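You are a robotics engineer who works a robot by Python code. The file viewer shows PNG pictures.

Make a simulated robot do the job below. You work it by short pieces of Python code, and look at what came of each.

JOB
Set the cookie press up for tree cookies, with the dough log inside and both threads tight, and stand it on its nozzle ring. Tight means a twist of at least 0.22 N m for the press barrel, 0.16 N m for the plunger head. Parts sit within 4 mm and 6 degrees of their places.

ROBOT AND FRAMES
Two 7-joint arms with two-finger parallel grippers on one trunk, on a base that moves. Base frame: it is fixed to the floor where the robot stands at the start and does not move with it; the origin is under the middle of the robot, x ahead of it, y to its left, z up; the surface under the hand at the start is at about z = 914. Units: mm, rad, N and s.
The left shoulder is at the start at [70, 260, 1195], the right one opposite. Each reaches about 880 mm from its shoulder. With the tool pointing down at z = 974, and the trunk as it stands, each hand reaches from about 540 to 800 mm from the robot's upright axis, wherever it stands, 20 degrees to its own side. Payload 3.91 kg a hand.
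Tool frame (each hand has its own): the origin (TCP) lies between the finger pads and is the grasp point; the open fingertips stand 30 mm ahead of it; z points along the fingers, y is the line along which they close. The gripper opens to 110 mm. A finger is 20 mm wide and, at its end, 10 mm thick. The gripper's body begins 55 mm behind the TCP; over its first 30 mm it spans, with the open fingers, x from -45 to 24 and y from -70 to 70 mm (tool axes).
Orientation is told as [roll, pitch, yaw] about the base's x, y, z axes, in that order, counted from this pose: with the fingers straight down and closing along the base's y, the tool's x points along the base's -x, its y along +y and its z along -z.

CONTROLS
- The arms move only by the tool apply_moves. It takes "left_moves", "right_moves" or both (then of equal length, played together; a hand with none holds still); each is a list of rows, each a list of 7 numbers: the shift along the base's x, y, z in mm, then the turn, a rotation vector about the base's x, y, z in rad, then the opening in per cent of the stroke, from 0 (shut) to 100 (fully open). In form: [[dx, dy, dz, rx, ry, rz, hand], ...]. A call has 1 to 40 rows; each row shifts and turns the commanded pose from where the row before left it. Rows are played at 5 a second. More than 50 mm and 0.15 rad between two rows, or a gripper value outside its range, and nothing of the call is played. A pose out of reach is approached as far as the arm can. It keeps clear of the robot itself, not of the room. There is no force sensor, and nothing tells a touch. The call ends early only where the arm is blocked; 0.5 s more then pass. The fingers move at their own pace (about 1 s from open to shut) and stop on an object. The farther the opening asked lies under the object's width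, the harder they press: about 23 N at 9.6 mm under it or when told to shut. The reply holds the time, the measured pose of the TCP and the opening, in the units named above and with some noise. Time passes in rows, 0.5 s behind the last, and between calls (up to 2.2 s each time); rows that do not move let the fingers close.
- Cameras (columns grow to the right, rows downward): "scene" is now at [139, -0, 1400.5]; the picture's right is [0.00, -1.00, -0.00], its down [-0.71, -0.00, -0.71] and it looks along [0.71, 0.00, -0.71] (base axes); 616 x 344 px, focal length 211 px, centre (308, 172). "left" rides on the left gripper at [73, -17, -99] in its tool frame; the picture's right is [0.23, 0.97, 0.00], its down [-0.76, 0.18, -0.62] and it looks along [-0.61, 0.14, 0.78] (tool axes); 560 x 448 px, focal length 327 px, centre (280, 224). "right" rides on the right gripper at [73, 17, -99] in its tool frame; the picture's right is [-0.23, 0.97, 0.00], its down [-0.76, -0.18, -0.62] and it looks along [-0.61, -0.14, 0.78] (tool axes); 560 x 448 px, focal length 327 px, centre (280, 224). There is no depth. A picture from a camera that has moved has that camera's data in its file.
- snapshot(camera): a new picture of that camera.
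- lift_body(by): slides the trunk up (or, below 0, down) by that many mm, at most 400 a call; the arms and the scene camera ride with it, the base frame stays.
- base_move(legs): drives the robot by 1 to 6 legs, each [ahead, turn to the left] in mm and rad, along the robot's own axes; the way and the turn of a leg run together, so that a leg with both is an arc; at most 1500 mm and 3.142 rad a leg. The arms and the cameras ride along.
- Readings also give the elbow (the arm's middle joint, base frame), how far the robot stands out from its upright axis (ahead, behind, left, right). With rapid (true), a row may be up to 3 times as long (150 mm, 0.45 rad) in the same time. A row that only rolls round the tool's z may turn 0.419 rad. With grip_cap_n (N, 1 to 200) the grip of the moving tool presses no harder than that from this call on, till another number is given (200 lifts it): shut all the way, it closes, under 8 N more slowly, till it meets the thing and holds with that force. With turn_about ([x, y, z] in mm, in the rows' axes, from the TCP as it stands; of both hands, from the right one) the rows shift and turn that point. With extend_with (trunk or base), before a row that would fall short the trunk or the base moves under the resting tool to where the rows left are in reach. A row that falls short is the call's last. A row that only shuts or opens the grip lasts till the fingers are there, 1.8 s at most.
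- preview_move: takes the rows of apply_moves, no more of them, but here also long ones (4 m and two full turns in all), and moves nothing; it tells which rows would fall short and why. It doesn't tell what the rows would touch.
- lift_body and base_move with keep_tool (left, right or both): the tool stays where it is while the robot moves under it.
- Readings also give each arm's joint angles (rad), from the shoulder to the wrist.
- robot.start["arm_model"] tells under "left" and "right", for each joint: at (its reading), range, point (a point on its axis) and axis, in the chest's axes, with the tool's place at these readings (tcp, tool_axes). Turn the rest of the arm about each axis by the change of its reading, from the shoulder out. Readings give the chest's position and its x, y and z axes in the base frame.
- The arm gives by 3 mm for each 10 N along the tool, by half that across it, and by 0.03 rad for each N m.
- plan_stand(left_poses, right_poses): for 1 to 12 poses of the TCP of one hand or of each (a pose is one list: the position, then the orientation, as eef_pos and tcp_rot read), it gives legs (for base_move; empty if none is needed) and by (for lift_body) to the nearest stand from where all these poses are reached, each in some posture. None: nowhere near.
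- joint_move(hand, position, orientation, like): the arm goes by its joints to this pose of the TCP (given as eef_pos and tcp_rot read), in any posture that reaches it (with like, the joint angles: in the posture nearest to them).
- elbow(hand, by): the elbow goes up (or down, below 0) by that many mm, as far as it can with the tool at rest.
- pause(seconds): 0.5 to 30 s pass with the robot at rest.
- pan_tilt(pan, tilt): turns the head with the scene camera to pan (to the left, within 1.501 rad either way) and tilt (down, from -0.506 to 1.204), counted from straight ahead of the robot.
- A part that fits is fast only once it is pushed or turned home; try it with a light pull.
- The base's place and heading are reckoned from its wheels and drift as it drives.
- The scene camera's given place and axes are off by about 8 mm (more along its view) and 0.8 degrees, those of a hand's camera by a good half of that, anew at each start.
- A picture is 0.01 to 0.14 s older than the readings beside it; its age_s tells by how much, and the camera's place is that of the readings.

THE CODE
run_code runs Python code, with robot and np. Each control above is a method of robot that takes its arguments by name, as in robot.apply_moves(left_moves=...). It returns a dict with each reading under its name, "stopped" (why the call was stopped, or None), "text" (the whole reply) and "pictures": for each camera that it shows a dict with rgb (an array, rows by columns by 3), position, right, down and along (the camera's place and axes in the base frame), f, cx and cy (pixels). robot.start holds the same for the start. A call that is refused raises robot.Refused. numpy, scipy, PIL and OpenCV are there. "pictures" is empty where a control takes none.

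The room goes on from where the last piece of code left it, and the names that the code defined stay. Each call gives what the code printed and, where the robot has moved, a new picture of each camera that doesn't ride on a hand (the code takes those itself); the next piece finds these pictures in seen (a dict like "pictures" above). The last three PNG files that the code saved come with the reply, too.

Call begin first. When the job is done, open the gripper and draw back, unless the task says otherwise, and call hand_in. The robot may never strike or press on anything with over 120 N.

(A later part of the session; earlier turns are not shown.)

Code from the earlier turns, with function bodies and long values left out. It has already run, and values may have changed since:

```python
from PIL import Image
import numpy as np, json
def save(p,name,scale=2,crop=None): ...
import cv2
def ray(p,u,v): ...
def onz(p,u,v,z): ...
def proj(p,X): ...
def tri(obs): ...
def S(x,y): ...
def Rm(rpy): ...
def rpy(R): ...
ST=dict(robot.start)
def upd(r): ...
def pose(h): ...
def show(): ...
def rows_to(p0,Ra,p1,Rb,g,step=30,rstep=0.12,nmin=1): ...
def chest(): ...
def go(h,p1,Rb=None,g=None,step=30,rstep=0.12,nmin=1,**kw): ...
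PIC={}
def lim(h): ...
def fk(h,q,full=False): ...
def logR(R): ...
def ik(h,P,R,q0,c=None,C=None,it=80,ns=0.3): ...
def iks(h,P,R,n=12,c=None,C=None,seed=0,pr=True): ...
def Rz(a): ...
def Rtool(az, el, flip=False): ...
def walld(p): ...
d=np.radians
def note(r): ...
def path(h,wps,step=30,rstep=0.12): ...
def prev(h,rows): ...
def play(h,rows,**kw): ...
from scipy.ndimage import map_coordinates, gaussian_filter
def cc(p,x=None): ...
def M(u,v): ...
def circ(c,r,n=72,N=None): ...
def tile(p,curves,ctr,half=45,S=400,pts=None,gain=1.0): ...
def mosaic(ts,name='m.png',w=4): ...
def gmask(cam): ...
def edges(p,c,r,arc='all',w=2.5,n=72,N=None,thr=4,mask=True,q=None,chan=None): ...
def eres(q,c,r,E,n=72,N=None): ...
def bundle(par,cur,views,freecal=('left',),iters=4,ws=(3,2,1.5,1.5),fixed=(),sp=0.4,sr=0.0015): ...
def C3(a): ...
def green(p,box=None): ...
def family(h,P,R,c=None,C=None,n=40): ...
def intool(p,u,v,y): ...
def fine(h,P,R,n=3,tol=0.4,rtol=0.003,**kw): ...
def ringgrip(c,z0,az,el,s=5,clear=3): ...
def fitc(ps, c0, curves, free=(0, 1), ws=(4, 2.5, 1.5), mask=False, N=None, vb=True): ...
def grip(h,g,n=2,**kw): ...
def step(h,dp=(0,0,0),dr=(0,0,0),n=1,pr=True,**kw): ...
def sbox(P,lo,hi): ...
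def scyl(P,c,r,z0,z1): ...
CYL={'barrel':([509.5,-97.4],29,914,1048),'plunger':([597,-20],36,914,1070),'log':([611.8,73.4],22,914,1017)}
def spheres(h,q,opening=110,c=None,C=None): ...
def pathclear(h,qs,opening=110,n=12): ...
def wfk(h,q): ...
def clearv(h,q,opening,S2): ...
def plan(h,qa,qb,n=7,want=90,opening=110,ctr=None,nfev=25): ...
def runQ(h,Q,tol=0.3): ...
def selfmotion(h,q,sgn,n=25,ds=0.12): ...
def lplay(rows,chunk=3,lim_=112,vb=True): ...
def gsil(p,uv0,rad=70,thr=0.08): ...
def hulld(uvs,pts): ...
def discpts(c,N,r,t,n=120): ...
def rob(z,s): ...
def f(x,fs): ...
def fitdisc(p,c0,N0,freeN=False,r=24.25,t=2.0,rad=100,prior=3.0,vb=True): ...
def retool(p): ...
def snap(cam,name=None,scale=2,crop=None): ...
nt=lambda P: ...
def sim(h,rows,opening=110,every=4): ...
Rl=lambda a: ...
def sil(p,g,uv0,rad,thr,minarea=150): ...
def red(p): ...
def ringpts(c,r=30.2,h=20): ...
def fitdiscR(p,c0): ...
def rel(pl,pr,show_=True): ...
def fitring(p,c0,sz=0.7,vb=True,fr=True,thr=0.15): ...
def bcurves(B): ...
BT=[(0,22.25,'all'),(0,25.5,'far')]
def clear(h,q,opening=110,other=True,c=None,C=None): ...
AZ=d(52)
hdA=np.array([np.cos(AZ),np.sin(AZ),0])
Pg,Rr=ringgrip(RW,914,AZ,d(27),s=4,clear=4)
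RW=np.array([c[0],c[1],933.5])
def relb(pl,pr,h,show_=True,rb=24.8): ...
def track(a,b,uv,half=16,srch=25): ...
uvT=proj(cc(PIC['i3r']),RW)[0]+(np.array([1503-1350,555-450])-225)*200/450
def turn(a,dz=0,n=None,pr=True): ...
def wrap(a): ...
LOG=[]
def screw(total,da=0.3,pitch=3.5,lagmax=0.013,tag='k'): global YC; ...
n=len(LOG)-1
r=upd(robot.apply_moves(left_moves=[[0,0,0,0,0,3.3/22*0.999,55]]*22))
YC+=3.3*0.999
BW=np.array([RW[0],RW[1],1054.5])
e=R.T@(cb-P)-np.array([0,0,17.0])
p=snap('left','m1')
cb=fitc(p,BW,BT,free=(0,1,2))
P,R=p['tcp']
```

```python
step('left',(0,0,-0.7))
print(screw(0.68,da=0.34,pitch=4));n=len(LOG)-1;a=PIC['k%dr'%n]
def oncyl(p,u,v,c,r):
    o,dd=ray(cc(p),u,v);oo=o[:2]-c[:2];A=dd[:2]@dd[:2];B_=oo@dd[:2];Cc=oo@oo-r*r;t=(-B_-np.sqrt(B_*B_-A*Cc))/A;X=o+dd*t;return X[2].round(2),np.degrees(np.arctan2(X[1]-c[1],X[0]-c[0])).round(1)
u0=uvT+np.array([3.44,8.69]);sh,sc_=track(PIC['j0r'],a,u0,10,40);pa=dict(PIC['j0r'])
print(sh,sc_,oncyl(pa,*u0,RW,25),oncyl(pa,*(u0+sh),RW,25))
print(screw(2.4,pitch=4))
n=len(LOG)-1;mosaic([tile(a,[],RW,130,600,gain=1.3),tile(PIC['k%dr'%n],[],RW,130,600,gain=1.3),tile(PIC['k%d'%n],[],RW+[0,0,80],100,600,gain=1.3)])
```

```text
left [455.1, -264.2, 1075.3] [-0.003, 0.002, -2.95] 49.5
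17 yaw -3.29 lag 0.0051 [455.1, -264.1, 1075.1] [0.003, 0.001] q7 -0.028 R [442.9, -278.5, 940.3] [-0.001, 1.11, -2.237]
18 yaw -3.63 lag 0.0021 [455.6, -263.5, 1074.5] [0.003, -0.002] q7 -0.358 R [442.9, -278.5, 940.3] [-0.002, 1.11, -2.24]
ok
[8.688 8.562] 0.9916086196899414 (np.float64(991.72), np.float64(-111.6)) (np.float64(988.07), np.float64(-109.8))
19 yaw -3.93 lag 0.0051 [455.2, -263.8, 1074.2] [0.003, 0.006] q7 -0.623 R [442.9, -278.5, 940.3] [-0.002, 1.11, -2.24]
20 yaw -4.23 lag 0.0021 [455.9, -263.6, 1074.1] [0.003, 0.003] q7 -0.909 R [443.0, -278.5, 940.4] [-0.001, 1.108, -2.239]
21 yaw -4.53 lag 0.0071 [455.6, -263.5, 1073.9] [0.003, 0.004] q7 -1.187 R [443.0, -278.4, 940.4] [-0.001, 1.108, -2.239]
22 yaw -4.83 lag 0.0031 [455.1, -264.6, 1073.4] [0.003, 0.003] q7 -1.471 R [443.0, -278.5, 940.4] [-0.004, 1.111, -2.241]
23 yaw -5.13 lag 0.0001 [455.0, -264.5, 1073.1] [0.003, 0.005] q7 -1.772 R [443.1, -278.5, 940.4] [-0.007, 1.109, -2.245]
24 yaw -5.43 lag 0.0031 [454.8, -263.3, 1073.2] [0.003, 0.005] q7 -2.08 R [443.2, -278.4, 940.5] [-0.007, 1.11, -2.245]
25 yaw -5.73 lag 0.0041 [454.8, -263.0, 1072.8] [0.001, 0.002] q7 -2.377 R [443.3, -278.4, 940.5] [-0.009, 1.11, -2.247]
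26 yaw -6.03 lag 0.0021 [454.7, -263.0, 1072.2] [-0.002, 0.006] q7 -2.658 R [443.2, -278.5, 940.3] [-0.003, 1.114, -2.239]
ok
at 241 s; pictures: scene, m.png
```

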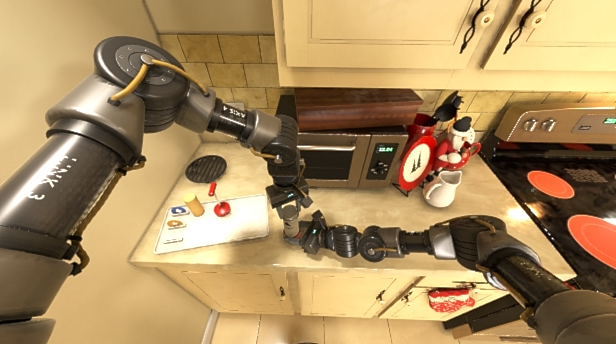

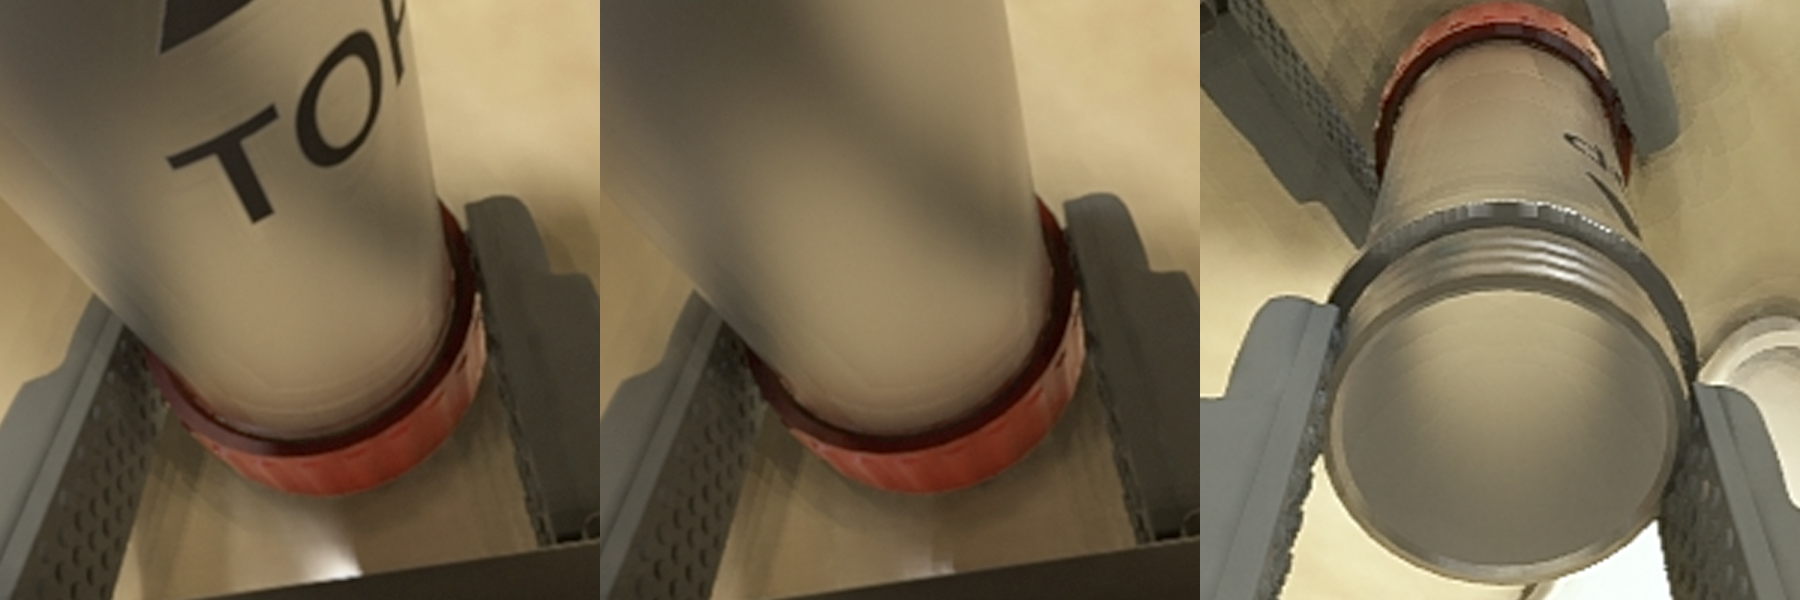

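```python
def regrip(back,ztop,cap=12,tag='m2'):
    global YC
    grip('left',55,2);step('left',(0,0,2.5))
    n=int(np.ceil(back/0.149));r=upd(robot.apply_moves(left_moves=[[0,0,0,0,0,back/n,55]]*n));note(r);YC+=back
    BW=np.array([RW[0]+1,RW[1]+0.5,ztop])
    for i in range(3):
        upd(robot.pause(seconds=0.5));p=snap('left',tag+'a',0);P,R=p['tcp'];cb=fitc(p,P+R@np.array([0,0,P[2]-ztop]),BT,free=(0,1,2),ws=(6,4,2,1.5));e=R.T@(cb-P)-np.array([0,0,17.5]);print(e.round(2))
        if np.abs(e[:2]).max()<0.8 and abs(e[2])<1.5: break
        step('left',R@e*0.8,n=2)
    grip('left',0,2,grip_cap_n=cap);p=snap('left',tag,0);cb=fitc(p,cb,BT,free=(0,1,2));P,R=p['tcp'];print(R.T@(cb-P),ST['left_tcp_rot'],wrap(YC),ST['left_joint angles'])
    return p
p=regrip(5.35,1054.5);save(p,'m2.png',4,(180,30,380,260))
```

```text
left opening 60.7 [455.4, -263.9, 1070.3]
left [454.5, -264.7, 1073.4] [0.001, 0.002, 0.252] 60.7
fit [ 456.44 -262.77 1053.11] n 104 med 0.25
[ 0.02 -0.92  2.64]
left [454.6, -264.5, 1073.9] [0.006, 0.005, -0.681] 60.7
fit [ 455.77 -263.28 1054.47] n 100 med 0.23
[-0.74  1.01  0.98]
left [455.1, -265.5, 1071.4] [0.004, 0.005, -0.681] 60.7
fit [ 455.81 -263.46 1052.73] n 98 med 0.25
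[-0.53 -0.07 -0.9 ]
left opening 49.7 [455.6, -264.6, 1071.8]
fit [ 456.13 -264.41 1053.75] n 100 med 0.24
[ 0.393 -0.05  16.493] [0.004, 0.003, -0.681] -0.682299999999997 [1.628, 0.096, -1.908, 1.538, -1.246, 0.068, 2.536]
at 254 s; pictures: scene, m2.png
```

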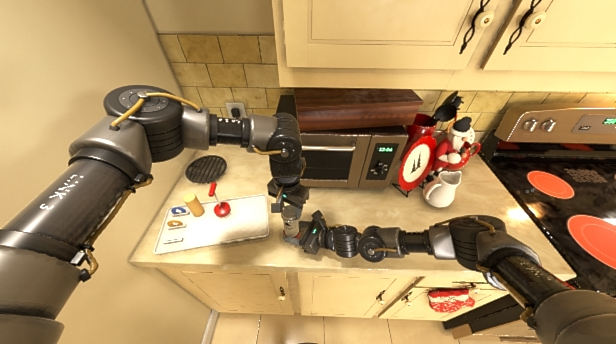

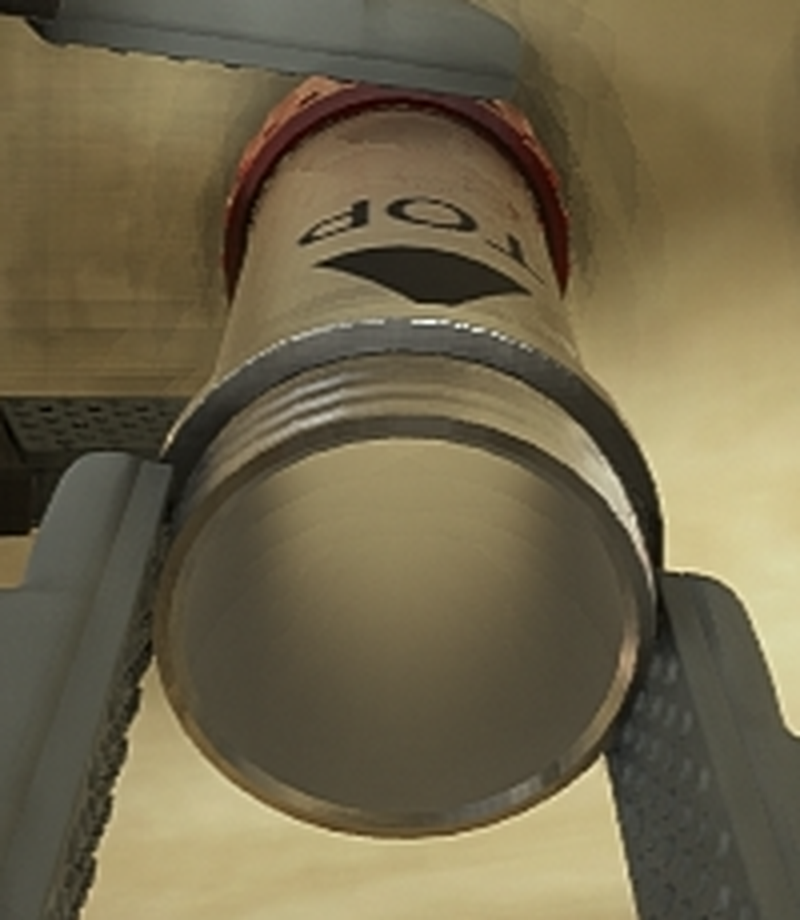

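```python
REF=PIC['m2'];UVM=(285,92)
def screw(total,da=0.2,pitch=3.7,lagmax=0.012,tag='k',slipmax=1.2):
    global YC
    for i in range(int(round(total/da))):
        if ST['left_joint angles'][6]-da<-2.9: print('wrist end');return 'end'
        r=turn(-da,-pitch*da/2/np.pi,pr=False);YC-=da
        lag=wrap(ST['left_tcp_rot'][2]-YC);pr=snap('right','%s%dr'%(tag,len(LOG)),0);pl=snap('left','%s%d'%(tag,len(LOG)),0)
        sl,sc_=track(REF,pl,UVM,14,20)
        LOG.append((YC,lag,ST['left_eef_pos'],ST['right_tcp_rot']))
        print(len(LOG)-1,'yaw %.2f lag %.4f'%(YC,lag),'slip',sl.round(1),round(sc_,2),ST['left_eef_pos'],ST['left_tcp_rot'][:2],'R',ST['right_eef_pos'],ST['right_tcp_rot'])
        if r['stopped'] or abs(lag)>lagmax or abs(sl[0])>slipmax: return 'lag'
    return 'ok'
print(screw(5.4))
n=len(LOG)-1;mosaic([tile(PIC['k%dr'%n],[],RW,130,600,gain=1.3),tile(PIC['k%d'%n],[],RW+[0,0,80],100,600,gain=1.3)])
```

```text
27 yaw -0.88 lag 0.0033 slip [ 0.2 -0.1] 0.98 [455.3, -264.6, 1071.7] [0.0, 0.001] R [443.0, -277.6, 940.2] [0.004, 1.108, -2.236]
28 yaw -1.08 lag -0.0017 slip [ 0.3 -0.1] 0.97 [455.1, -264.6, 1071.6] [0.001, 0.0] R [443.0, -277.6, 940.2] [0.004, 1.111, -2.235]
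29 yaw -1.28 lag 0.0033 slip [-0.8 -0.9] 0.96 [455.3, -264.8, 1071.4] [-0.003, -0.002] R [442.9, -277.4, 940.3] [0.001, 1.11, -2.241]
30 yaw -1.48 lag 0.0053 slip [-7.7 -1.7] 0.57 [455.7, -264.6, 1071.7] [-0.005, 0.001] R [443.0, -277.3, 940.4] [-0.009, 1.108, -2.248]
lag
at 258 s; pictures: scene, m.png
```

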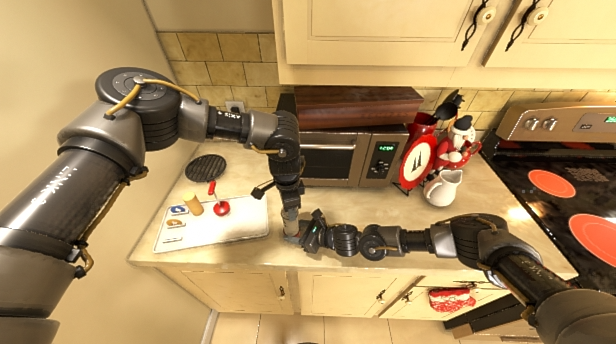

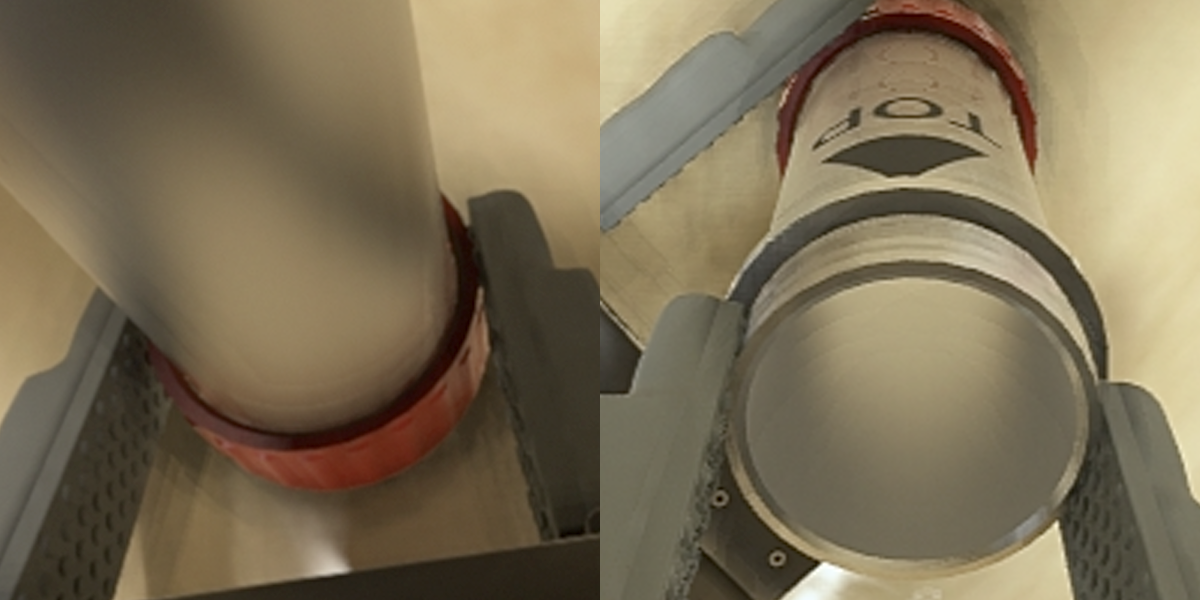

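```python
TH=np.radians(np.arange(-75,75.01,0.25))
def unwrap_b(p,zs=np.arange(50,92,0.5),x0=0.4):
    P,R=p['tcp'];q=cc(p);T,Z=np.meshgrid(TH+d(-13),zs)
    X=np.stack([x0+25*np.cos(T),25*np.sin(T),Z],-1).reshape(-1,3)@R.T+P;uv=proj(q,X)
    g=p['rgb'].astype(float).mean(2);return map_coordinates(g,[uv[:,1]-.5,uv[:,0]-.5],order=1).reshape(T.shape)
def markangle(p):
    U=unwrap_b(p);bg=np.percentile(U,85,axis=0);bg=gaussian_filter(bg,12);m=np.clip((0.75-U/bg)/0.25,0,1)[:50]
    return float((m.sum(0)*TH).sum()/m.sum()),U
ims=[]
for n in['m2','k27','k28','k29','k30']:
    a,U=markangle(PIC[n]);print(n,round(a,3));ims.append(U)
Image.fromarray(np.vstack(ims).astype(np.uint8)).resize((1200,840)).save('m.png')
A0=markangle(PIC['m2'])[0]
def tighten(n,da,tag='t'):
    global YC
    lags=[]
    for i in range(n):
        r=turn(-da,0,pr=False);YC-=da;lag=wrap(ST['left_tcp_rot'][2]-YC);pl=snap('left');pr=snap('right');a=markangle(pl)[0]-A0;lags.append(lag)
        rz=logR(pose('right')[1]@Rr.T)
        print('hand %.3f lag %.4f slip %.3f barrel %.3f open %.1f'%(YC,lag,a,YC+lag-a),ST['left_eef_pos'],'R rot',(rz*1000).round(1),'ring',track(PIC['k27r'],pr,(300,258),10,12)[0].round(1))
    print('mean lag',np.mean(lags).round(4));return pl,pr
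pl,pr=tighten(4,0.04)
```

```text
m2 0.147
k27 0.139
k28 0.108
k29 0.127
k30 0.029
Traceback (most recent call last):
  File "code73", line 23, in <module>
    pl,pr=tighten(4,0.04)
          ~~~~~~~^^^^^^^^
  File "code73", line 21, in tighten
    print('hand %.3f lag %.4f slip %.3f barrel %.3f open %.1f'%(YC,lag,a,YC+lag-a),ST['left_eef_pos'],'R rot',(rz*1000).round(1),'ring',track(PIC['k27r'],pr,(300,258),10,12)[0].round(1))
          ~~~~~~~~~~~~~~~~~~~~~~~~~~~~~~~~~~~~~~~~~~~~~~~~~~~~^~~~~~~~~~~~~~~~~~~~
TypeError: not enough arguments for format string
at 258 s; pictures: scene, m.png
```

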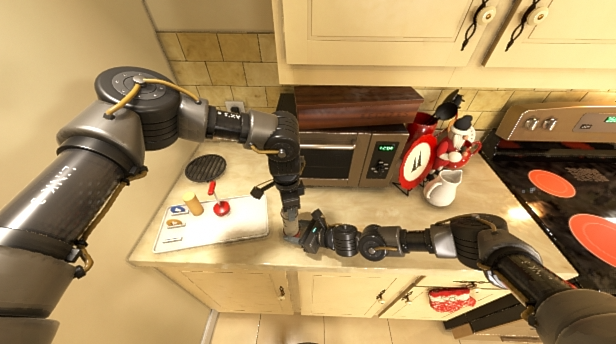

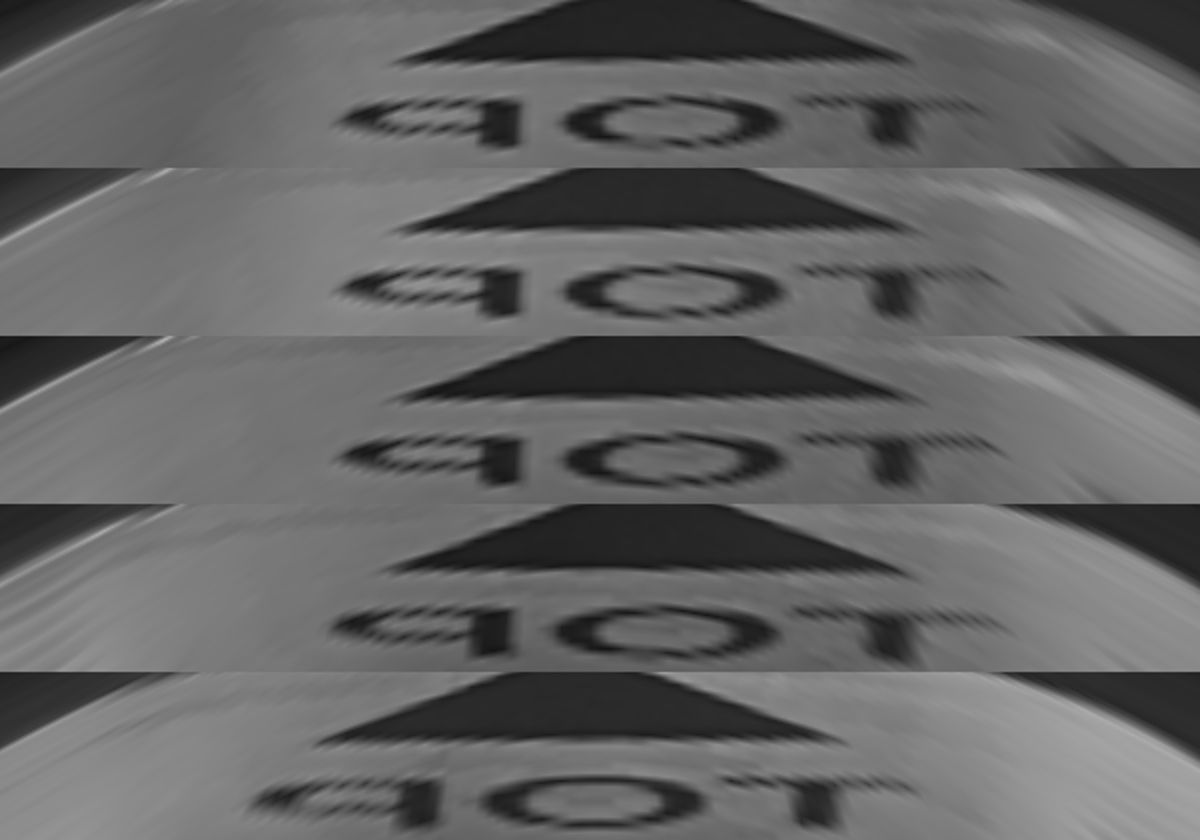

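```python
TH=np.radians(np.arange(-90,90.01,0.25))
def hp(U): U=U/gaussian_filter(U,(8,40));return U.astype(np.float32)
def mk_template(p,c=0.14):
    U=hp(unwrap_b(p));i=int(np.argmin(np.abs(TH-c)));return U[14:80,i-150:i+90],TH[i-150]
TPL=mk_template(PIC['m2'])
def slipang(p):
    U=hp(unwrap_b(p));r=cv2.matchTemplate(U[6:],TPL[0],cv2.TM_CCOEFF_NORMED);j,i=np.unravel_index(r.argmax(),r.shape);return float(TH[i]-TPL[1]),float(r.max())
for n in['k27','k28','k29','k30']: print(n,np.round(slipang(PIC[n]),3),LOG[int(n[1:])][0]+LOG[int(n[1:])][1]-slipang(PIC[n])[0])
def tighten(n,da):
    global YC
    lags=[]
    for i in range(n):
        r=turn(-da,0,pr=False);YC-=da;lag=wrap(ST['left_tcp_rot'][2]-YC);pl=snap('left');pr=snap('right');a,sc_=slipang(pl);lags.append(lag)
        rz=logR(pose('right')[1]@Rr.T)
        print('hand %.3f lag %.4f slip %.3f (%.2f) barrel %.3f open %.1f'%(YC,lag,a,sc_,YC+lag-a,ST['left_opening']),ST['left_eef_pos'],'R rot',(rz*1000).round(1),'ring',track(PIC['k27r'],pr,(300,258),10,12)[0].round(1))
    print('mean lag',np.mean(lags).round(4));return pl,pr
pl,pr=tighten(3,0.04)
```

```text
k27 [0.   0.98] -0.8790000000000002
k28 [0.    0.966] -1.084
k29 [-0.022  0.943] -1.257183384350071
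k30 [-0.175  0.949] -1.3024670748005676
hand -1.562 lag 0.0133 slip -0.179 (0.95) barrel -1.370 open 48.6 [455.4, -264.8, 1071.6] R rot [ 11.7  -5.3 -11.7] ring [ 0.2 -0.2]
hand -1.602 lag 0.0143 slip -0.196 (0.95) barrel -1.392 open 48.2 [455.3, -264.7, 1071.5] R rot [ 11.7  -5.3 -13.7] ring [ 0.4 -0.3]
hand -1.642 lag 0.0143 slip -0.214 (0.95) barrel -1.414 open 48.9 [455.3, -265.0, 1071.3] R rot [ 11.7  -5.3 -13.7] ring [ 0.3 -0.3]
mean lag 0.014
at 260 s; pictures: scene
```

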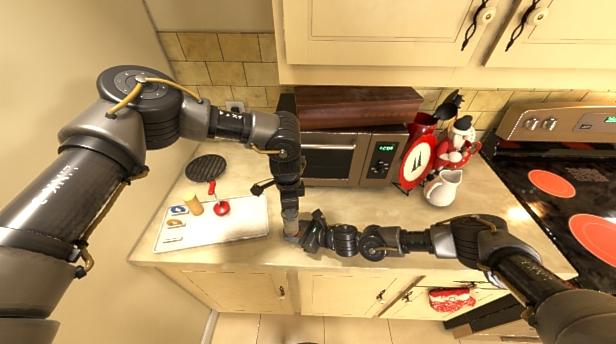

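```python
print('right baseline',[ (logR(Rm(l[3])@Rr.T)*1000).round(1)[2] for l in LOG[17:]])
grip('left',0,1,grip_cap_n=16)
pl,pr=tighten(3,0.03)
```

```text
right baseline [np.float64(-2.1), np.float64(-4.2), np.float64(-4.2), np.float64(-4.1), np.float64(-4.1), np.float64(-3.4), np.float64(-4.7), np.float64(-4.7), np.float64(-4.9), np.float64(-2.3), np.float64(-5.6), np.float64(-4.6), np.float64(-7.9), np.float64(-5.9)]
left opening 48.7 [455.3, -265.1, 1071.3]
hand -1.672 lag 0.0143 slip -0.244 (0.94) barrel -1.414 open 48.9 [455.4, -264.5, 1071.3] R rot [  9.8  -4.4 -14.6] ring [ 0.3 -0.2]
hand -1.702 lag 0.0133 slip -0.262 (0.94) barrel -1.427 open 49.2 [455.5, -264.1, 1071.3] R rot [  9.8  -4.4 -16.6] ring [ 0.4 -0.3]
hand -1.732 lag 0.0113 slip -0.301 (0.93) barrel -1.420 open 49.3 [455.4, -264.5, 1071.4] R rot [  9.8  -4.4 -14.6] ring [ 0.4 -0.3]
mean lag 0.013
at 261 s; pictures: scene
```

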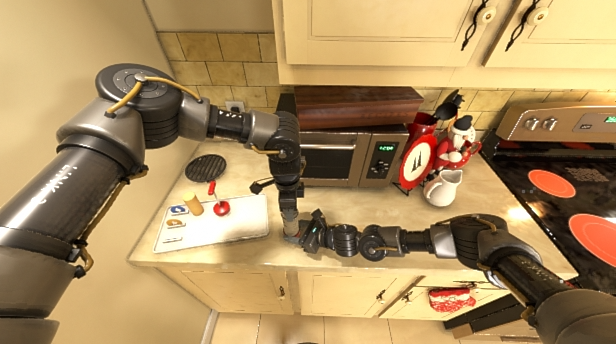

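```python
grip('left',0,1,grip_cap_n=200)
for i in range(5):
    pl,pr=tighten(1,0.03)
    if wrap(ST['left_tcp_rot'][2]-YC)>0.018: break
```

```text
left opening 49.1 [455.6, -264.7, 1071.4]
hand -1.762 lag 0.0193 slip -0.301 (0.93) barrel -1.442 open 49.1 [456.0, -265.5, 1070.4] R rot [  7.1  -7.9 -17.6] ring [ 0.3 -0.3]
mean lag 0.0193
at 262 s; pictures: scene
```

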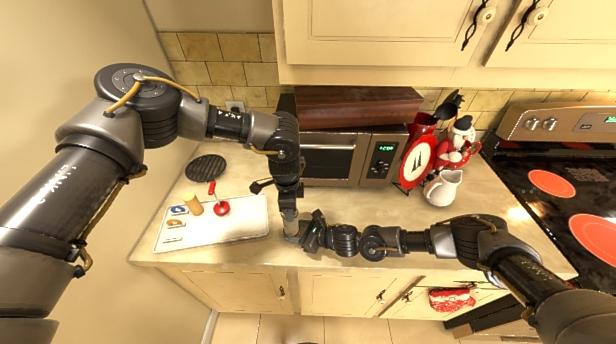

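```python
grip('left',58,3);print('lag after release',wrap(ST['left_tcp_rot'][2]-YC),'R rot',(logR(pose('right')[1]@Rr.T)*1000).round(1))
pl=snap('left');print('mark',slipang(pl),'barrel',ST['left_tcp_rot'][2]-slipang(pl)[0])
step('left',(0,0,35),n=3)
grip('right',72,2)
P,R=pose('right')
Rv=Rtool(AZ,d(3));PV=np.array([RW[0],RW[1],1075])-hdA*140
rows=path('right',[(P-hdA*60+[0,0,15],Rr),(PV,Rv)],step=15);CYL['press']=(RW,30,914,1055);sim('right',rows,80);play('right',rows)
upd(robot.pause(seconds=0.5));pl=snap('left','n1');pr=snap('right','n1r')
BW=fitc(pl,[455,-263.5,1053.5],BT,free=(0,1,2));fitc(pr,BW,BT,free=(0,1,2));BW=fitc([pl,pr],BW,BT,free=(0,1,2))
```

```text
left opening 63.9 [456.9, -263.1, 1070.6]
lag after release -0.0017000000000031434 R rot [ 9.5 -8.  -4.9]
mark (-0.3970624048287099, 0.5325192213058472) barrel -1.36693759517129
left [456.4, -264.9, 1104.0] [0.002, -0.002, -1.764] 63.9
right opening 79.6 [441.0, -277.7, 938.8]
3 [ 411. -316.  951.] [ 0.94  0.52 -1.86  1.7   0.16 -0.25 -2.14] 0.0 0.71
7 [ 393. -340.  990.] [ 0.92  0.64 -1.84  1.83  0.26 -0.18 -2.21] 0.0 0.69
11 [ 378. -359. 1039.] [ 0.88  0.73 -1.81  1.93  0.37 -0.07 -2.28] 0.0 0.59
14 [ 367. -374. 1075.] [ 0.86  0.8  -1.78  1.99  0.45  0.02 -2.31] 0.0 0.52
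{'wall': (504, 'finger'), 'counter': (8, 'finger'), 'oven': (150, 'finger'), 'cab': (282, 'elbow'), 'decor': (160, 'elbow'), 'plunger': (246, 'finger'), 'log': (344, 'finger'), 'press': (6, 'finger'), 'arm': (55, 'cam')}
fit [ 453.29 -262.8  1053.77] n 96 med 0.21
fit [ 447.42 -273.56 1056.71] n 73 med 0.3
fit [ 453.33 -263.37 1052.6 ] n 152 med 0.41
at 269 s; pictures: scene, n1.png, n1r.png
```

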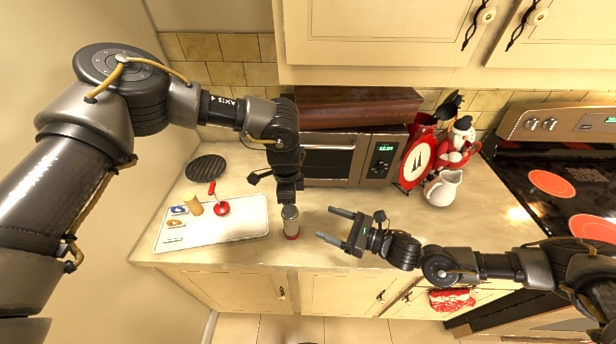

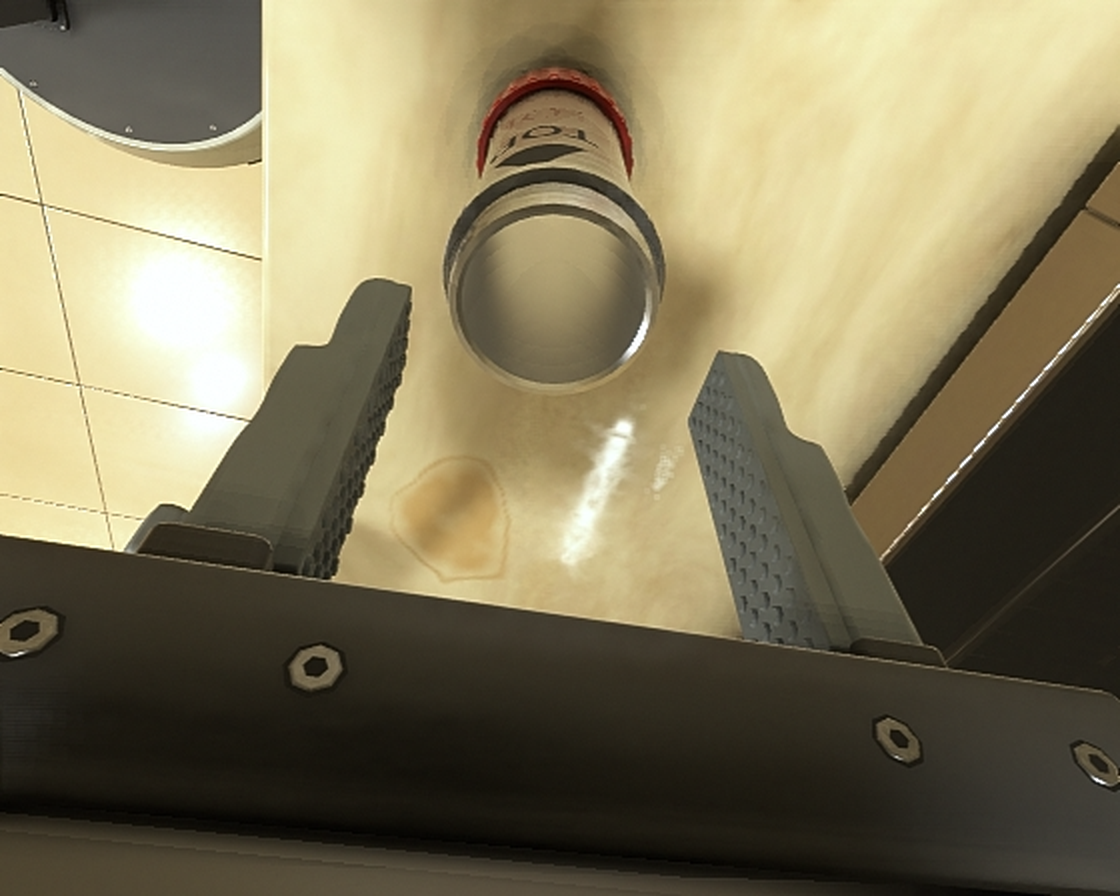

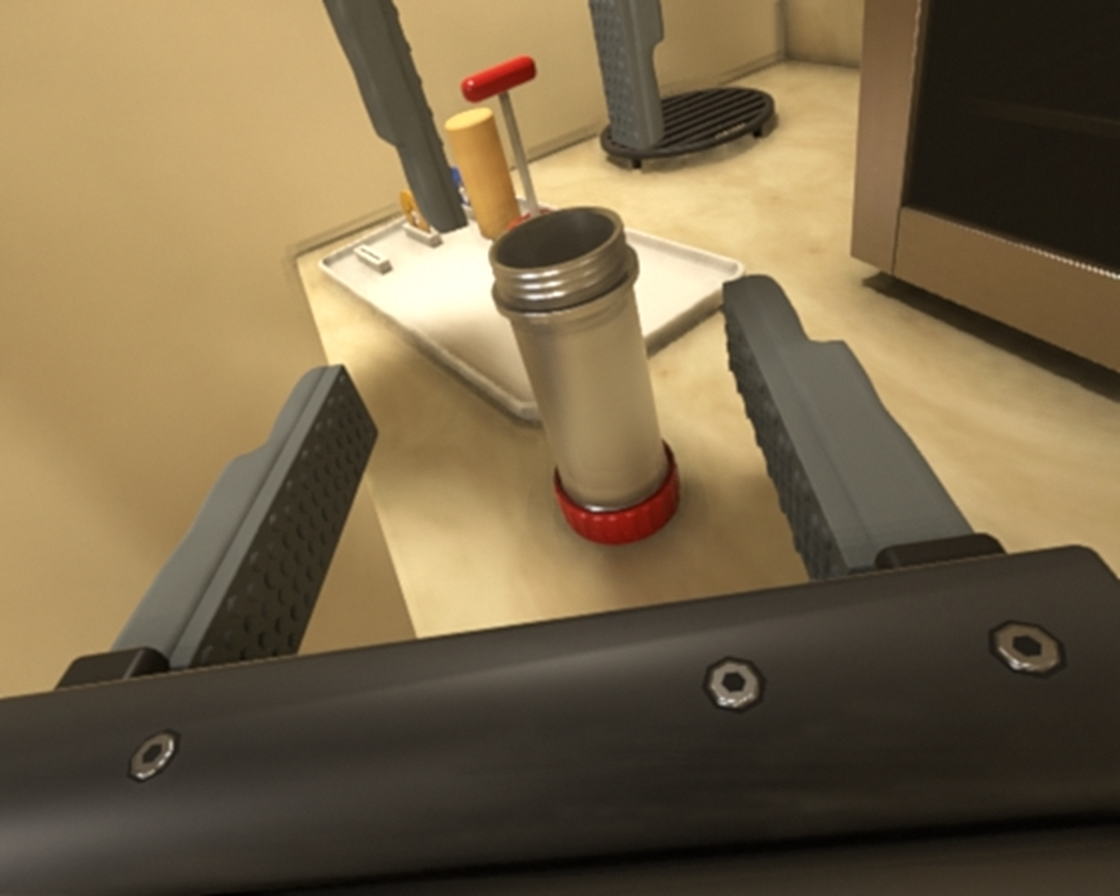

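```python
def unwrap_w(p,ctop,az0,zs=np.arange(33.5,75.5,0.5)):
    q=cc(p);T,Z=np.meshgrid(az0-TH,zs);X=np.stack([ctop[0]+25*np.cos(T),ctop[1]+25*np.sin(T),ctop[2]-Z],-1).reshape(-1,3);uv=proj(q,X)
    return map_coordinates(p['rgb'].astype(float).mean(2),[uv[:,1]-.5,uv[:,0]-.5],order=1).reshape(T.shape)
Us=[]
for n in('m2','k30','n1'):
    p=PIC[n];c=fitc(p,[455,-263.5,1053.5],BT,free=(0,1,2),ws=(6,4,2,1.5),vb=False);Us.append(unwrap_w(p,c,d(120)))
T0=hp(Us[0])[36:80,130:390]
for n,U in zip(('m2','k30','n1'),Us):
    r=cv2.matchTemplate(hp(U)[24:],T0,cv2.TM_CCOEFF_NORMED);j,i=np.unravel_index(r.argmax(),r.shape);print(n,'turned by',round(TH[i]-TH[130],3),round(float(r.max()),2))
Image.fromarray(np.vstack(Us).astype(np.uint8)).resize((1400,600)).save('m.png')
BW=np.array([453.3,-263.0,1053.3]);Lg=C3('l')
Rb=Rm([0,0,-0.8])
rows=path('left',[([470,-230,1140],Rm([0,0,-1.5])),([590,40,1140],Rb),([Lg[0],Lg[1],1110],Rb),([Lg[0],Lg[1],1065],Rb)],step=22);sim('left',rows,64,5)
```

```text
m2 turned by 0.0 1.0
k30 turned by 0.929 0.23
n1 turned by 0.759 0.89
4 [ 487. -191. 1140.] [ 1.88  0.26 -2.05  1.7  -1.14  0.25  1.79] 0.0 0.32
9 [ 530.  -95. 1140.] [ 1.91  0.46 -2.13  1.67 -1.13  0.26  1.81] 0.0 0.33
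14 [ 573.    1. 1140.] [ 1.92  0.6  -2.21  1.52 -1.15  0.3   1.77] 0.0 0.32
19 [ 612.   73. 1110.] [ 1.84  0.65 -2.27  1.28 -1.12  0.35  1.61] 0.0 0.3
22 [ 612.   73. 1065.] [ 1.74  0.64 -2.24  1.23 -1.07  0.31  1.6 ] 0.0 0.32
{'wall': (29, 'elbow'), 'counter': (119, 'finger'), 'oven': (62, 'body'), 'cab': (104, 'wrist'), 'decor': (454, 'wrist'), 'plunger': (21, 'finger'), 'log': (21, 'finger'), 'press': (30, 'finger'), 'arm': (93, 'finger')}
at 269 s; pictures: m.png
```

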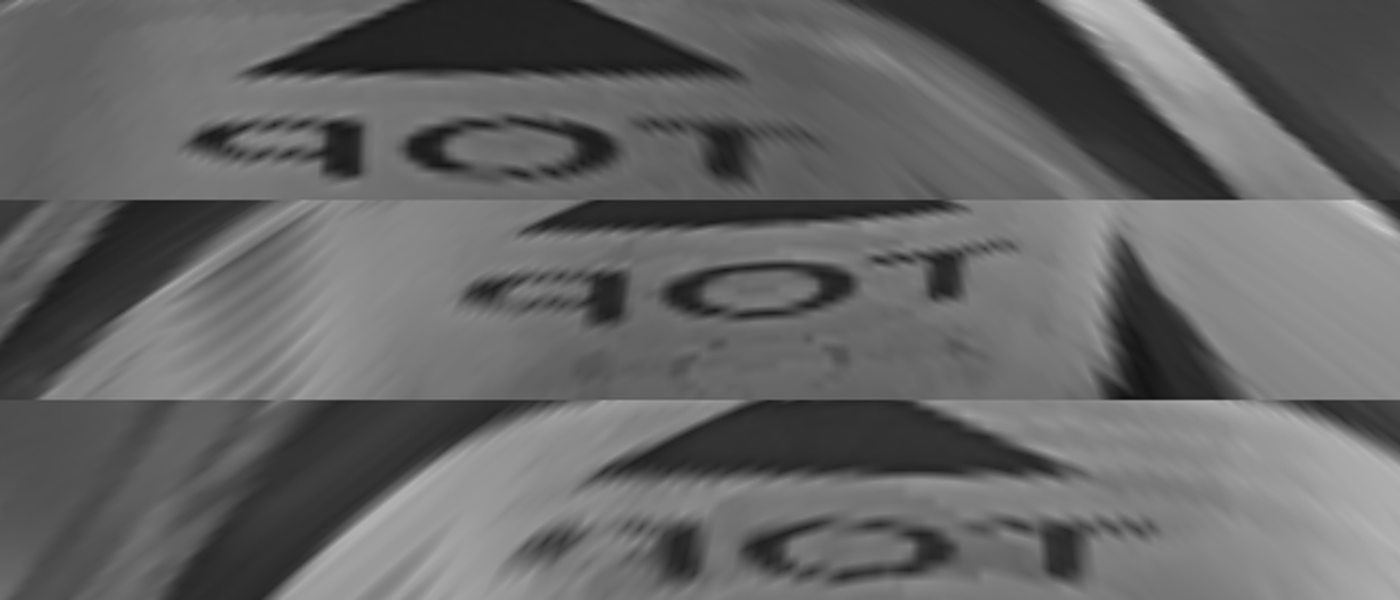

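```python
for n,uvs in [('d4',[(375,0),(200,190),(52,350)]),('d2',[(412,5),(300,130),(170,290)]),('d8',[(420,0),(200,265),(10,520)])]:
    print(n,[(onz(cc(PIC[n]),u/2,v/2,914).round()[:2].tolist(),walld(onz(cc(PIC[n]),u/2,v/2,914)).round()[0]) for u,v in uvs])
c,C=chest()
for dz in(0,-100,100):
  for z in (1120,1040):
    q,e,m=ik('left',[Lg[0],Lg[1],z],Rb,[1.84,0.65,-2.27,1.28,-1.12,0.35,1.61],c+[0,0,dz],C);pts=fk('left',q,True)[2]@C.T+c+[0,0,dz];print(dz,z,q.round(2),walld(pts[3:5]).round())
q,e,m=ik('left',[Lg[0],Lg[1],1120],Rb,[1.84,0.65,-2.27,1.28,-1.12,0.35,1.61])
for q in selfmotion('left',q,1,8,0.08): el=C@fk('left',q,True)[2][3]+c;print(q.round(2),el.round(),walld(el).round())
```

```text
d4 [([656.0, 227.0], np.float64(0.0)), ([537.0, 256.0], np.float64(-1.0)), ([470.0, 272.0], np.float64(-1.0))]
d2 [([853.0, 177.0], np.float64(5.0)), ([718.0, 211.0], np.float64(1.0)), ([598.0, 237.0], np.float64(3.0))]
d8 [([743.0, 206.0], np.float64(1.0)), ([570.0, 249.0], np.float64(-2.0)), ([479.0, 267.0], np.float64(1.0))]
0 1120 [ 1.84  0.66 -2.21  1.27 -1.17  0.34  1.59] [112. 181.]
0 1040 [ 1.64  0.65 -2.13  1.18 -1.11  0.24  1.54] [116. 176.]
-100 1120 [ 2.06  0.62 -2.32  1.28 -1.26  0.5   1.57] [124. 191.]
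-100 1040 [ 1.89  0.66 -2.23  1.28 -1.19  0.37  1.59] [113. 183.]
100 1120 [ 1.59  0.64 -2.11  1.14 -1.09  0.23  1.52] [118. 175.]
100 1040 [ 1.39  0.58 -2.03  0.94 -1.03  0.19  1.42] [140. 173.]
[ 1.86  0.65 -2.26  1.28 -1.13  0.36  1.61] [ 403.  168. 1463.] [115.]
[ 1.88  0.64 -2.32  1.29 -1.09  0.39  1.63] [ 403.  165. 1469.] [117.]
[ 1.9   0.62 -2.37  1.31 -1.05  0.41  1.66] [ 403.  162. 1475.] [120.]
[ 1.92  0.61 -2.42  1.32 -1.    0.43  1.68] [ 403.  159. 1481.] [124.]
[ 1.94  0.6  -2.47  1.33 -0.96  0.45  1.71] [ 403.  155. 1486.] [127.]
[ 1.96  0.58 -2.52  1.34 -0.91  0.47  1.73] [ 403.  152. 1491.] [131.]
at 269 s; pictures: none, as the robot has not moved
```

```python
ok=lplay(rows,chunk=3,lim_=104);upd(robot.pause(seconds=0.5))
p=snap('left','o1');LT=[(0,21.06,'all')];cl=fitc(p,Lg,LT,free=(0,1,2));P,R=p['tcp'];print(R.T@(cl-P))
```

```text
[471.2, -228.4, 1140.9] [1.845, 0.183, -1.979, 1.667, -1.19, 0.236, 1.747] [425.9, -6.7, 1483.7] 280
[495.9, -169.9, 1140.2] [1.864, 0.314, -2.023, 1.693, -1.189, 0.234, 1.789] [428.0, 42.8, 1483.8] 231
[520.5, -112.1, 1139.4] [1.862, 0.445, -2.037, 1.677, -1.206, 0.227, 1.789] [423.0, 93.0, 1477.8] 183
[547.5, -56.6, 1138.9] [1.869, 0.541, -2.08, 1.609, -1.21, 0.244, 1.773] [414.9, 127.6, 1478.7] 152
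[571.6, 1.7, 1140.2] [1.866, 0.623, -2.103, 1.503, -1.237, 0.264, 1.737] [407.4, 158.5, 1472.6] 123
[597.5, 52.0, 1130.1] [1.847, 0.661, -2.15, 1.356, -1.225, 0.298, 1.658] [405.4, 171.6, 1462.8] 111
[613.6, 73.9, 1095.6] [1.765, 0.651, -2.175, 1.227, -1.168, 0.305, 1.564] [409.7, 166.5, 1437.6] 115
[614.6, 75.0, 1064.5] [1.702, 0.644, -2.171, 1.194, -1.126, 0.283, 1.555] [413.6, 165.1, 1419.4] 115
fit [ 613.44   72.79 1016.15] n 67 med 0.17
[-2.213 -3.213 48.512]
at 278 s; pictures: scene, o1.png
```

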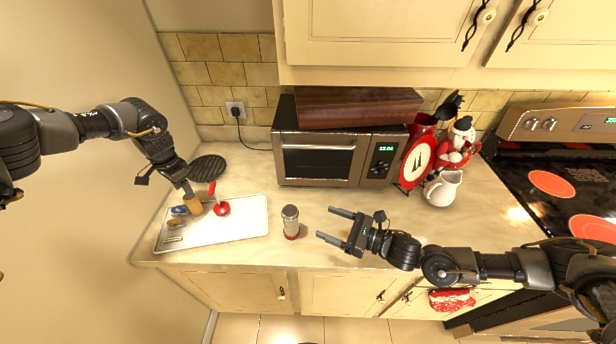

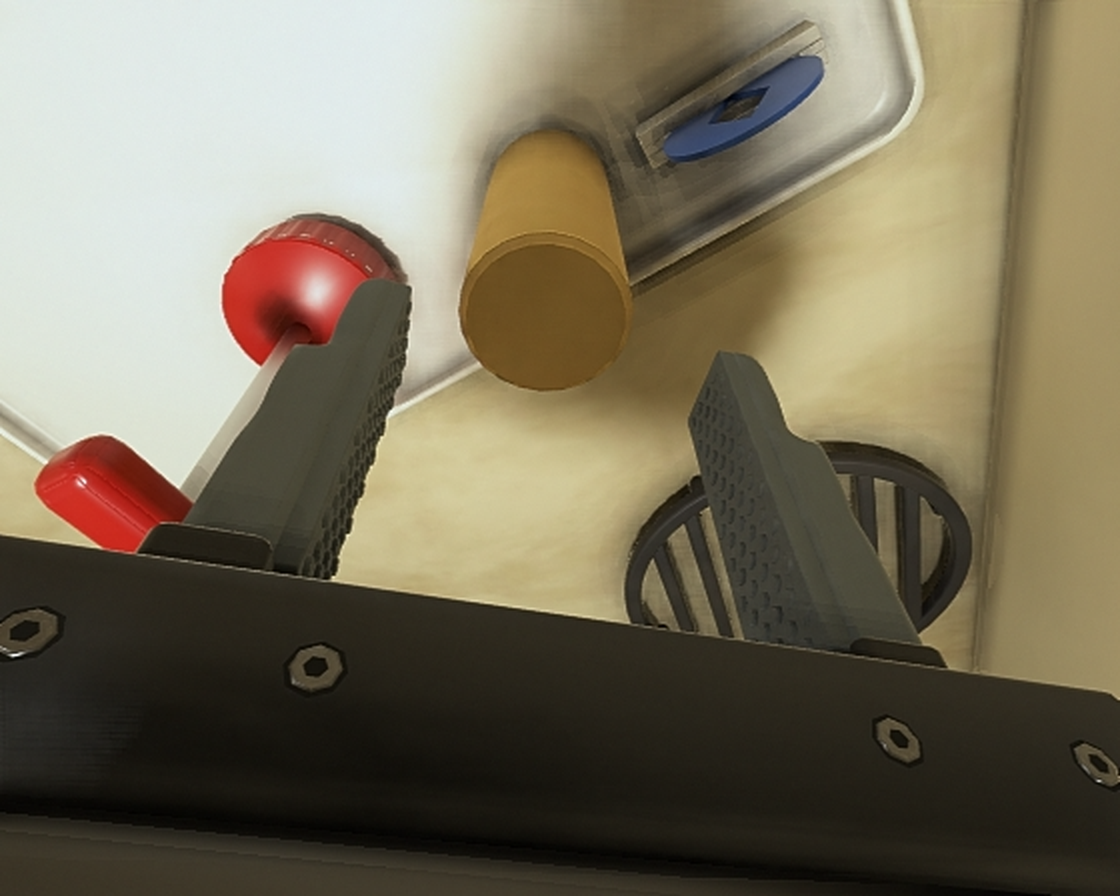

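```python
e=R.T@(cl-P)-np.array([0,0,17]);step('left',R@e,n=5)
for i in range(3):
    upd(robot.pause(seconds=0.5));p=snap('left','o2',0);cl=fitc(p,cl,LT,free=(0,1,2),ws=(5,3,2,1.5));P,R=p['tcp'];e=R.T@(cl-P)-np.array([0,0,17]);print(e.round(2))
    if np.abs(e[:2]).max()<0.8 and abs(e[2])<1.5: break
    step('left',R@e*0.7,n=2)
grip('left',43,2);grip('left',0,2,grip_cap_n=10)
p=snap('left','o3');cl=fitc(p,cl,LT,free=(0,1,2));P,R=p['tcp'];LTt=R.T@(cl-P);print(LTt,ST['left_tcp_rot'],walld(ST['left_elbow']))
```

```text
left [611.2, 71.2, 1034.9] [0.0, 0.009, -0.801] 63.9
fit [ 613.13   71.78 1016.3 ] n 70 med 0.17
[-1.1   1.6   1.19]
left [614.0, 72.7, 1032.5] [0.0, 0.009, -0.801] 63.9
fit [ 613.85   72.8  1014.83] n 71 med 0.21
[-0.72  0.23 -0.03]
left opening 47.1 [613.8, 72.6, 1034.6]
left opening 41.4 [613.4, 72.9, 1034.4]
fit [ 611.88   71.47 1014.49] n 69 med 0.18
[-1.008  0.066 17.621] [0.0, 0.009, -0.801] [122.896]
at 283 s; pictures: scene, o3.png
```

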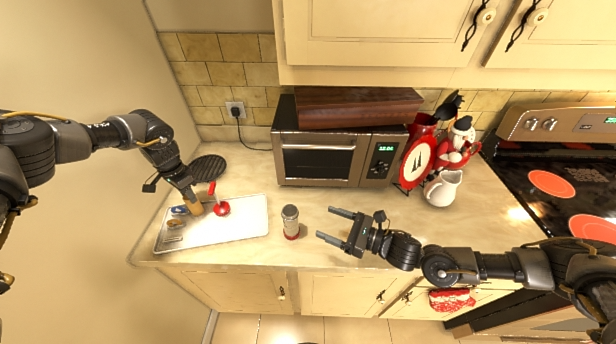

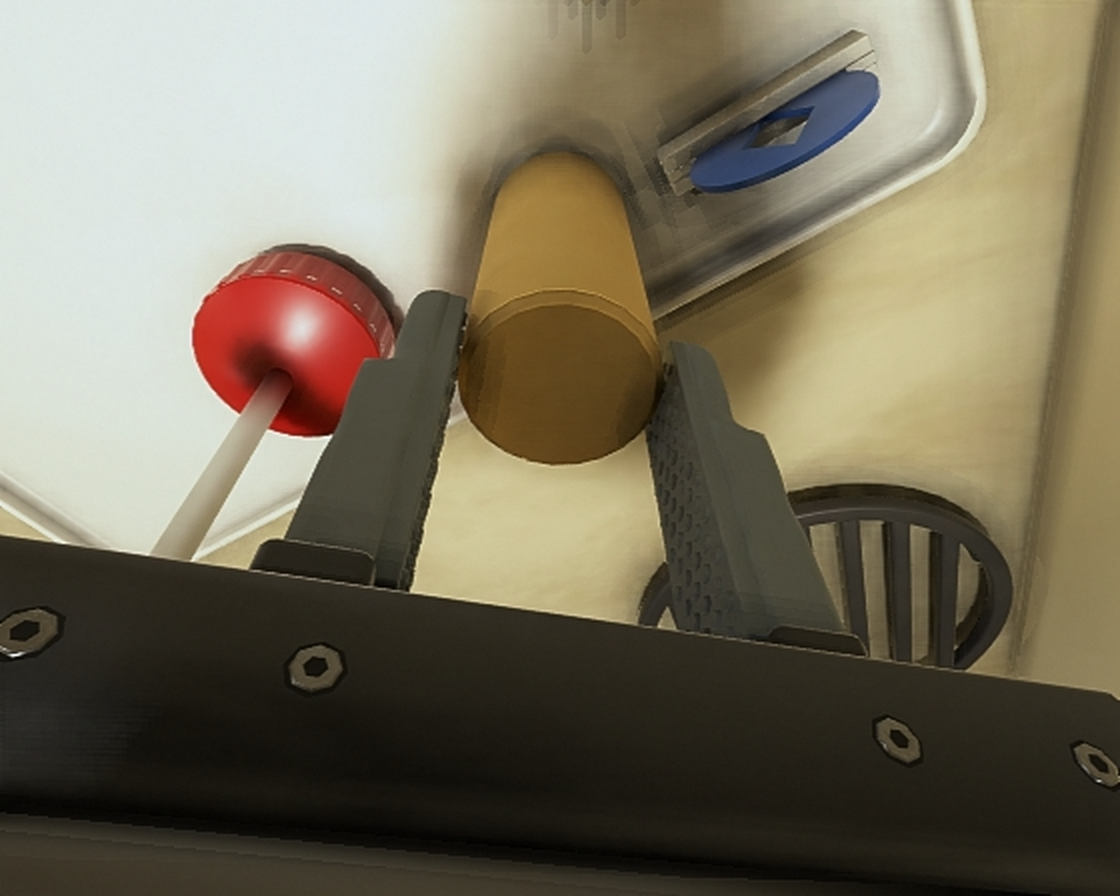

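```python
CYL.pop('log')
step('left',(0,0,20),n=4);p=snap('left','o4',0);P,R=p['tcp'];cl=fitc(p,P+R@LTt,LT,free=(0,1,2));print(R.T@(cl-P))
P,RL=pose('left');tgt=BW+[0,0,25]-RL@(LTt+[0,0,99])
rows=path('left',[([P[0],P[1]-3,1198],RL),([tgt[0],tgt[1],1198],RL),(tgt,RL)],step=18);sim('left',rows,42,6)
ok=lplay(rows,chunk=4,lim_=104);upd(robot.pause(seconds=0.5))
pl=snap('left','o5');pr=snap('right','o5r')
```

```text
left [612.9, 71.5, 1054.6] [0.0, 0.009, -0.801] 41.4
fit [ 612.98   71.12 1036.11] n 72 med 0.17
[-0.971  0.049 17.576]
5 [ 613.   69. 1162.] [ 1.9   0.65 -2.18  1.26 -1.27  0.37  1.56] 0.0 0.19
11 [ 582.    5. 1198.] [ 2.    0.59 -2.17  1.46 -1.27  0.39  1.8 ] 0.0 0.2
17 [ 537.  -89. 1198.] [ 2.01  0.46 -2.12  1.65 -1.21  0.37  2.12] 0.0 0.26
23 [ 491. -184. 1198.] [ 2.01  0.27 -2.06  1.71 -1.16  0.38  2.38] 0.0 0.31
29 [ 453. -263. 1195.] [ 2.    0.08 -2.03  1.67 -1.12  0.4   2.55] 0.0 0.35
{'wall': (27, 'elbow'), 'counter': (127, 'finger'), 'oven': (97, 'body'), 'cab': (101, 'wrist'), 'decor': (425, 'body'), 'plunger': (25, 'finger'), 'press': (108, 'finger'), 'arm': (120, 'finger')}
[611.7, 69.3, 1127.8] [1.806, 0.661, -2.115, 1.244, -1.257, 0.3, 1.555] [406.0, 171.0, 1452.3] 111
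[611.5, 67.0, 1196.9] [1.962, 0.639, -2.176, 1.258, -1.328, 0.407, 1.548] [398.3, 166.1, 1498.5] 118
[579.7, 6.0, 1197.1] [2.002, 0.597, -2.162, 1.471, -1.272, 0.389, 1.801] [396.4, 153.4, 1511.2] 131
[551.5, -56.4, 1196.8] [1.986, 0.527, -2.087, 1.595, -1.265, 0.354, 2.004] [403.8, 125.7, 1516.0] 156
[522.6, -119.9, 1194.7] [1.976, 0.421, -2.044, 1.67, -1.237, 0.342, 2.194] [410.9, 85.1, 1522.5] 194
[490.6, -184.0, 1197.2] [1.963, 0.295, -1.977, 1.702, -1.236, 0.339, 2.363] [415.7, 40.3, 1521.8] 236
[462.0, -248.7, 1200.3] [1.95, 0.147, -1.93, 1.665, -1.234, 0.349, 2.485] [413.6, -18.9, 1523.5] 295
[452.8, -262.9, 1194.3] [1.936, 0.108, -1.92, 1.649, -1.234, 0.342, 2.508] [411.5, -34.6, 1516.9] 310
at 295 s; pictures: scene, o5.png, o5r.png
```

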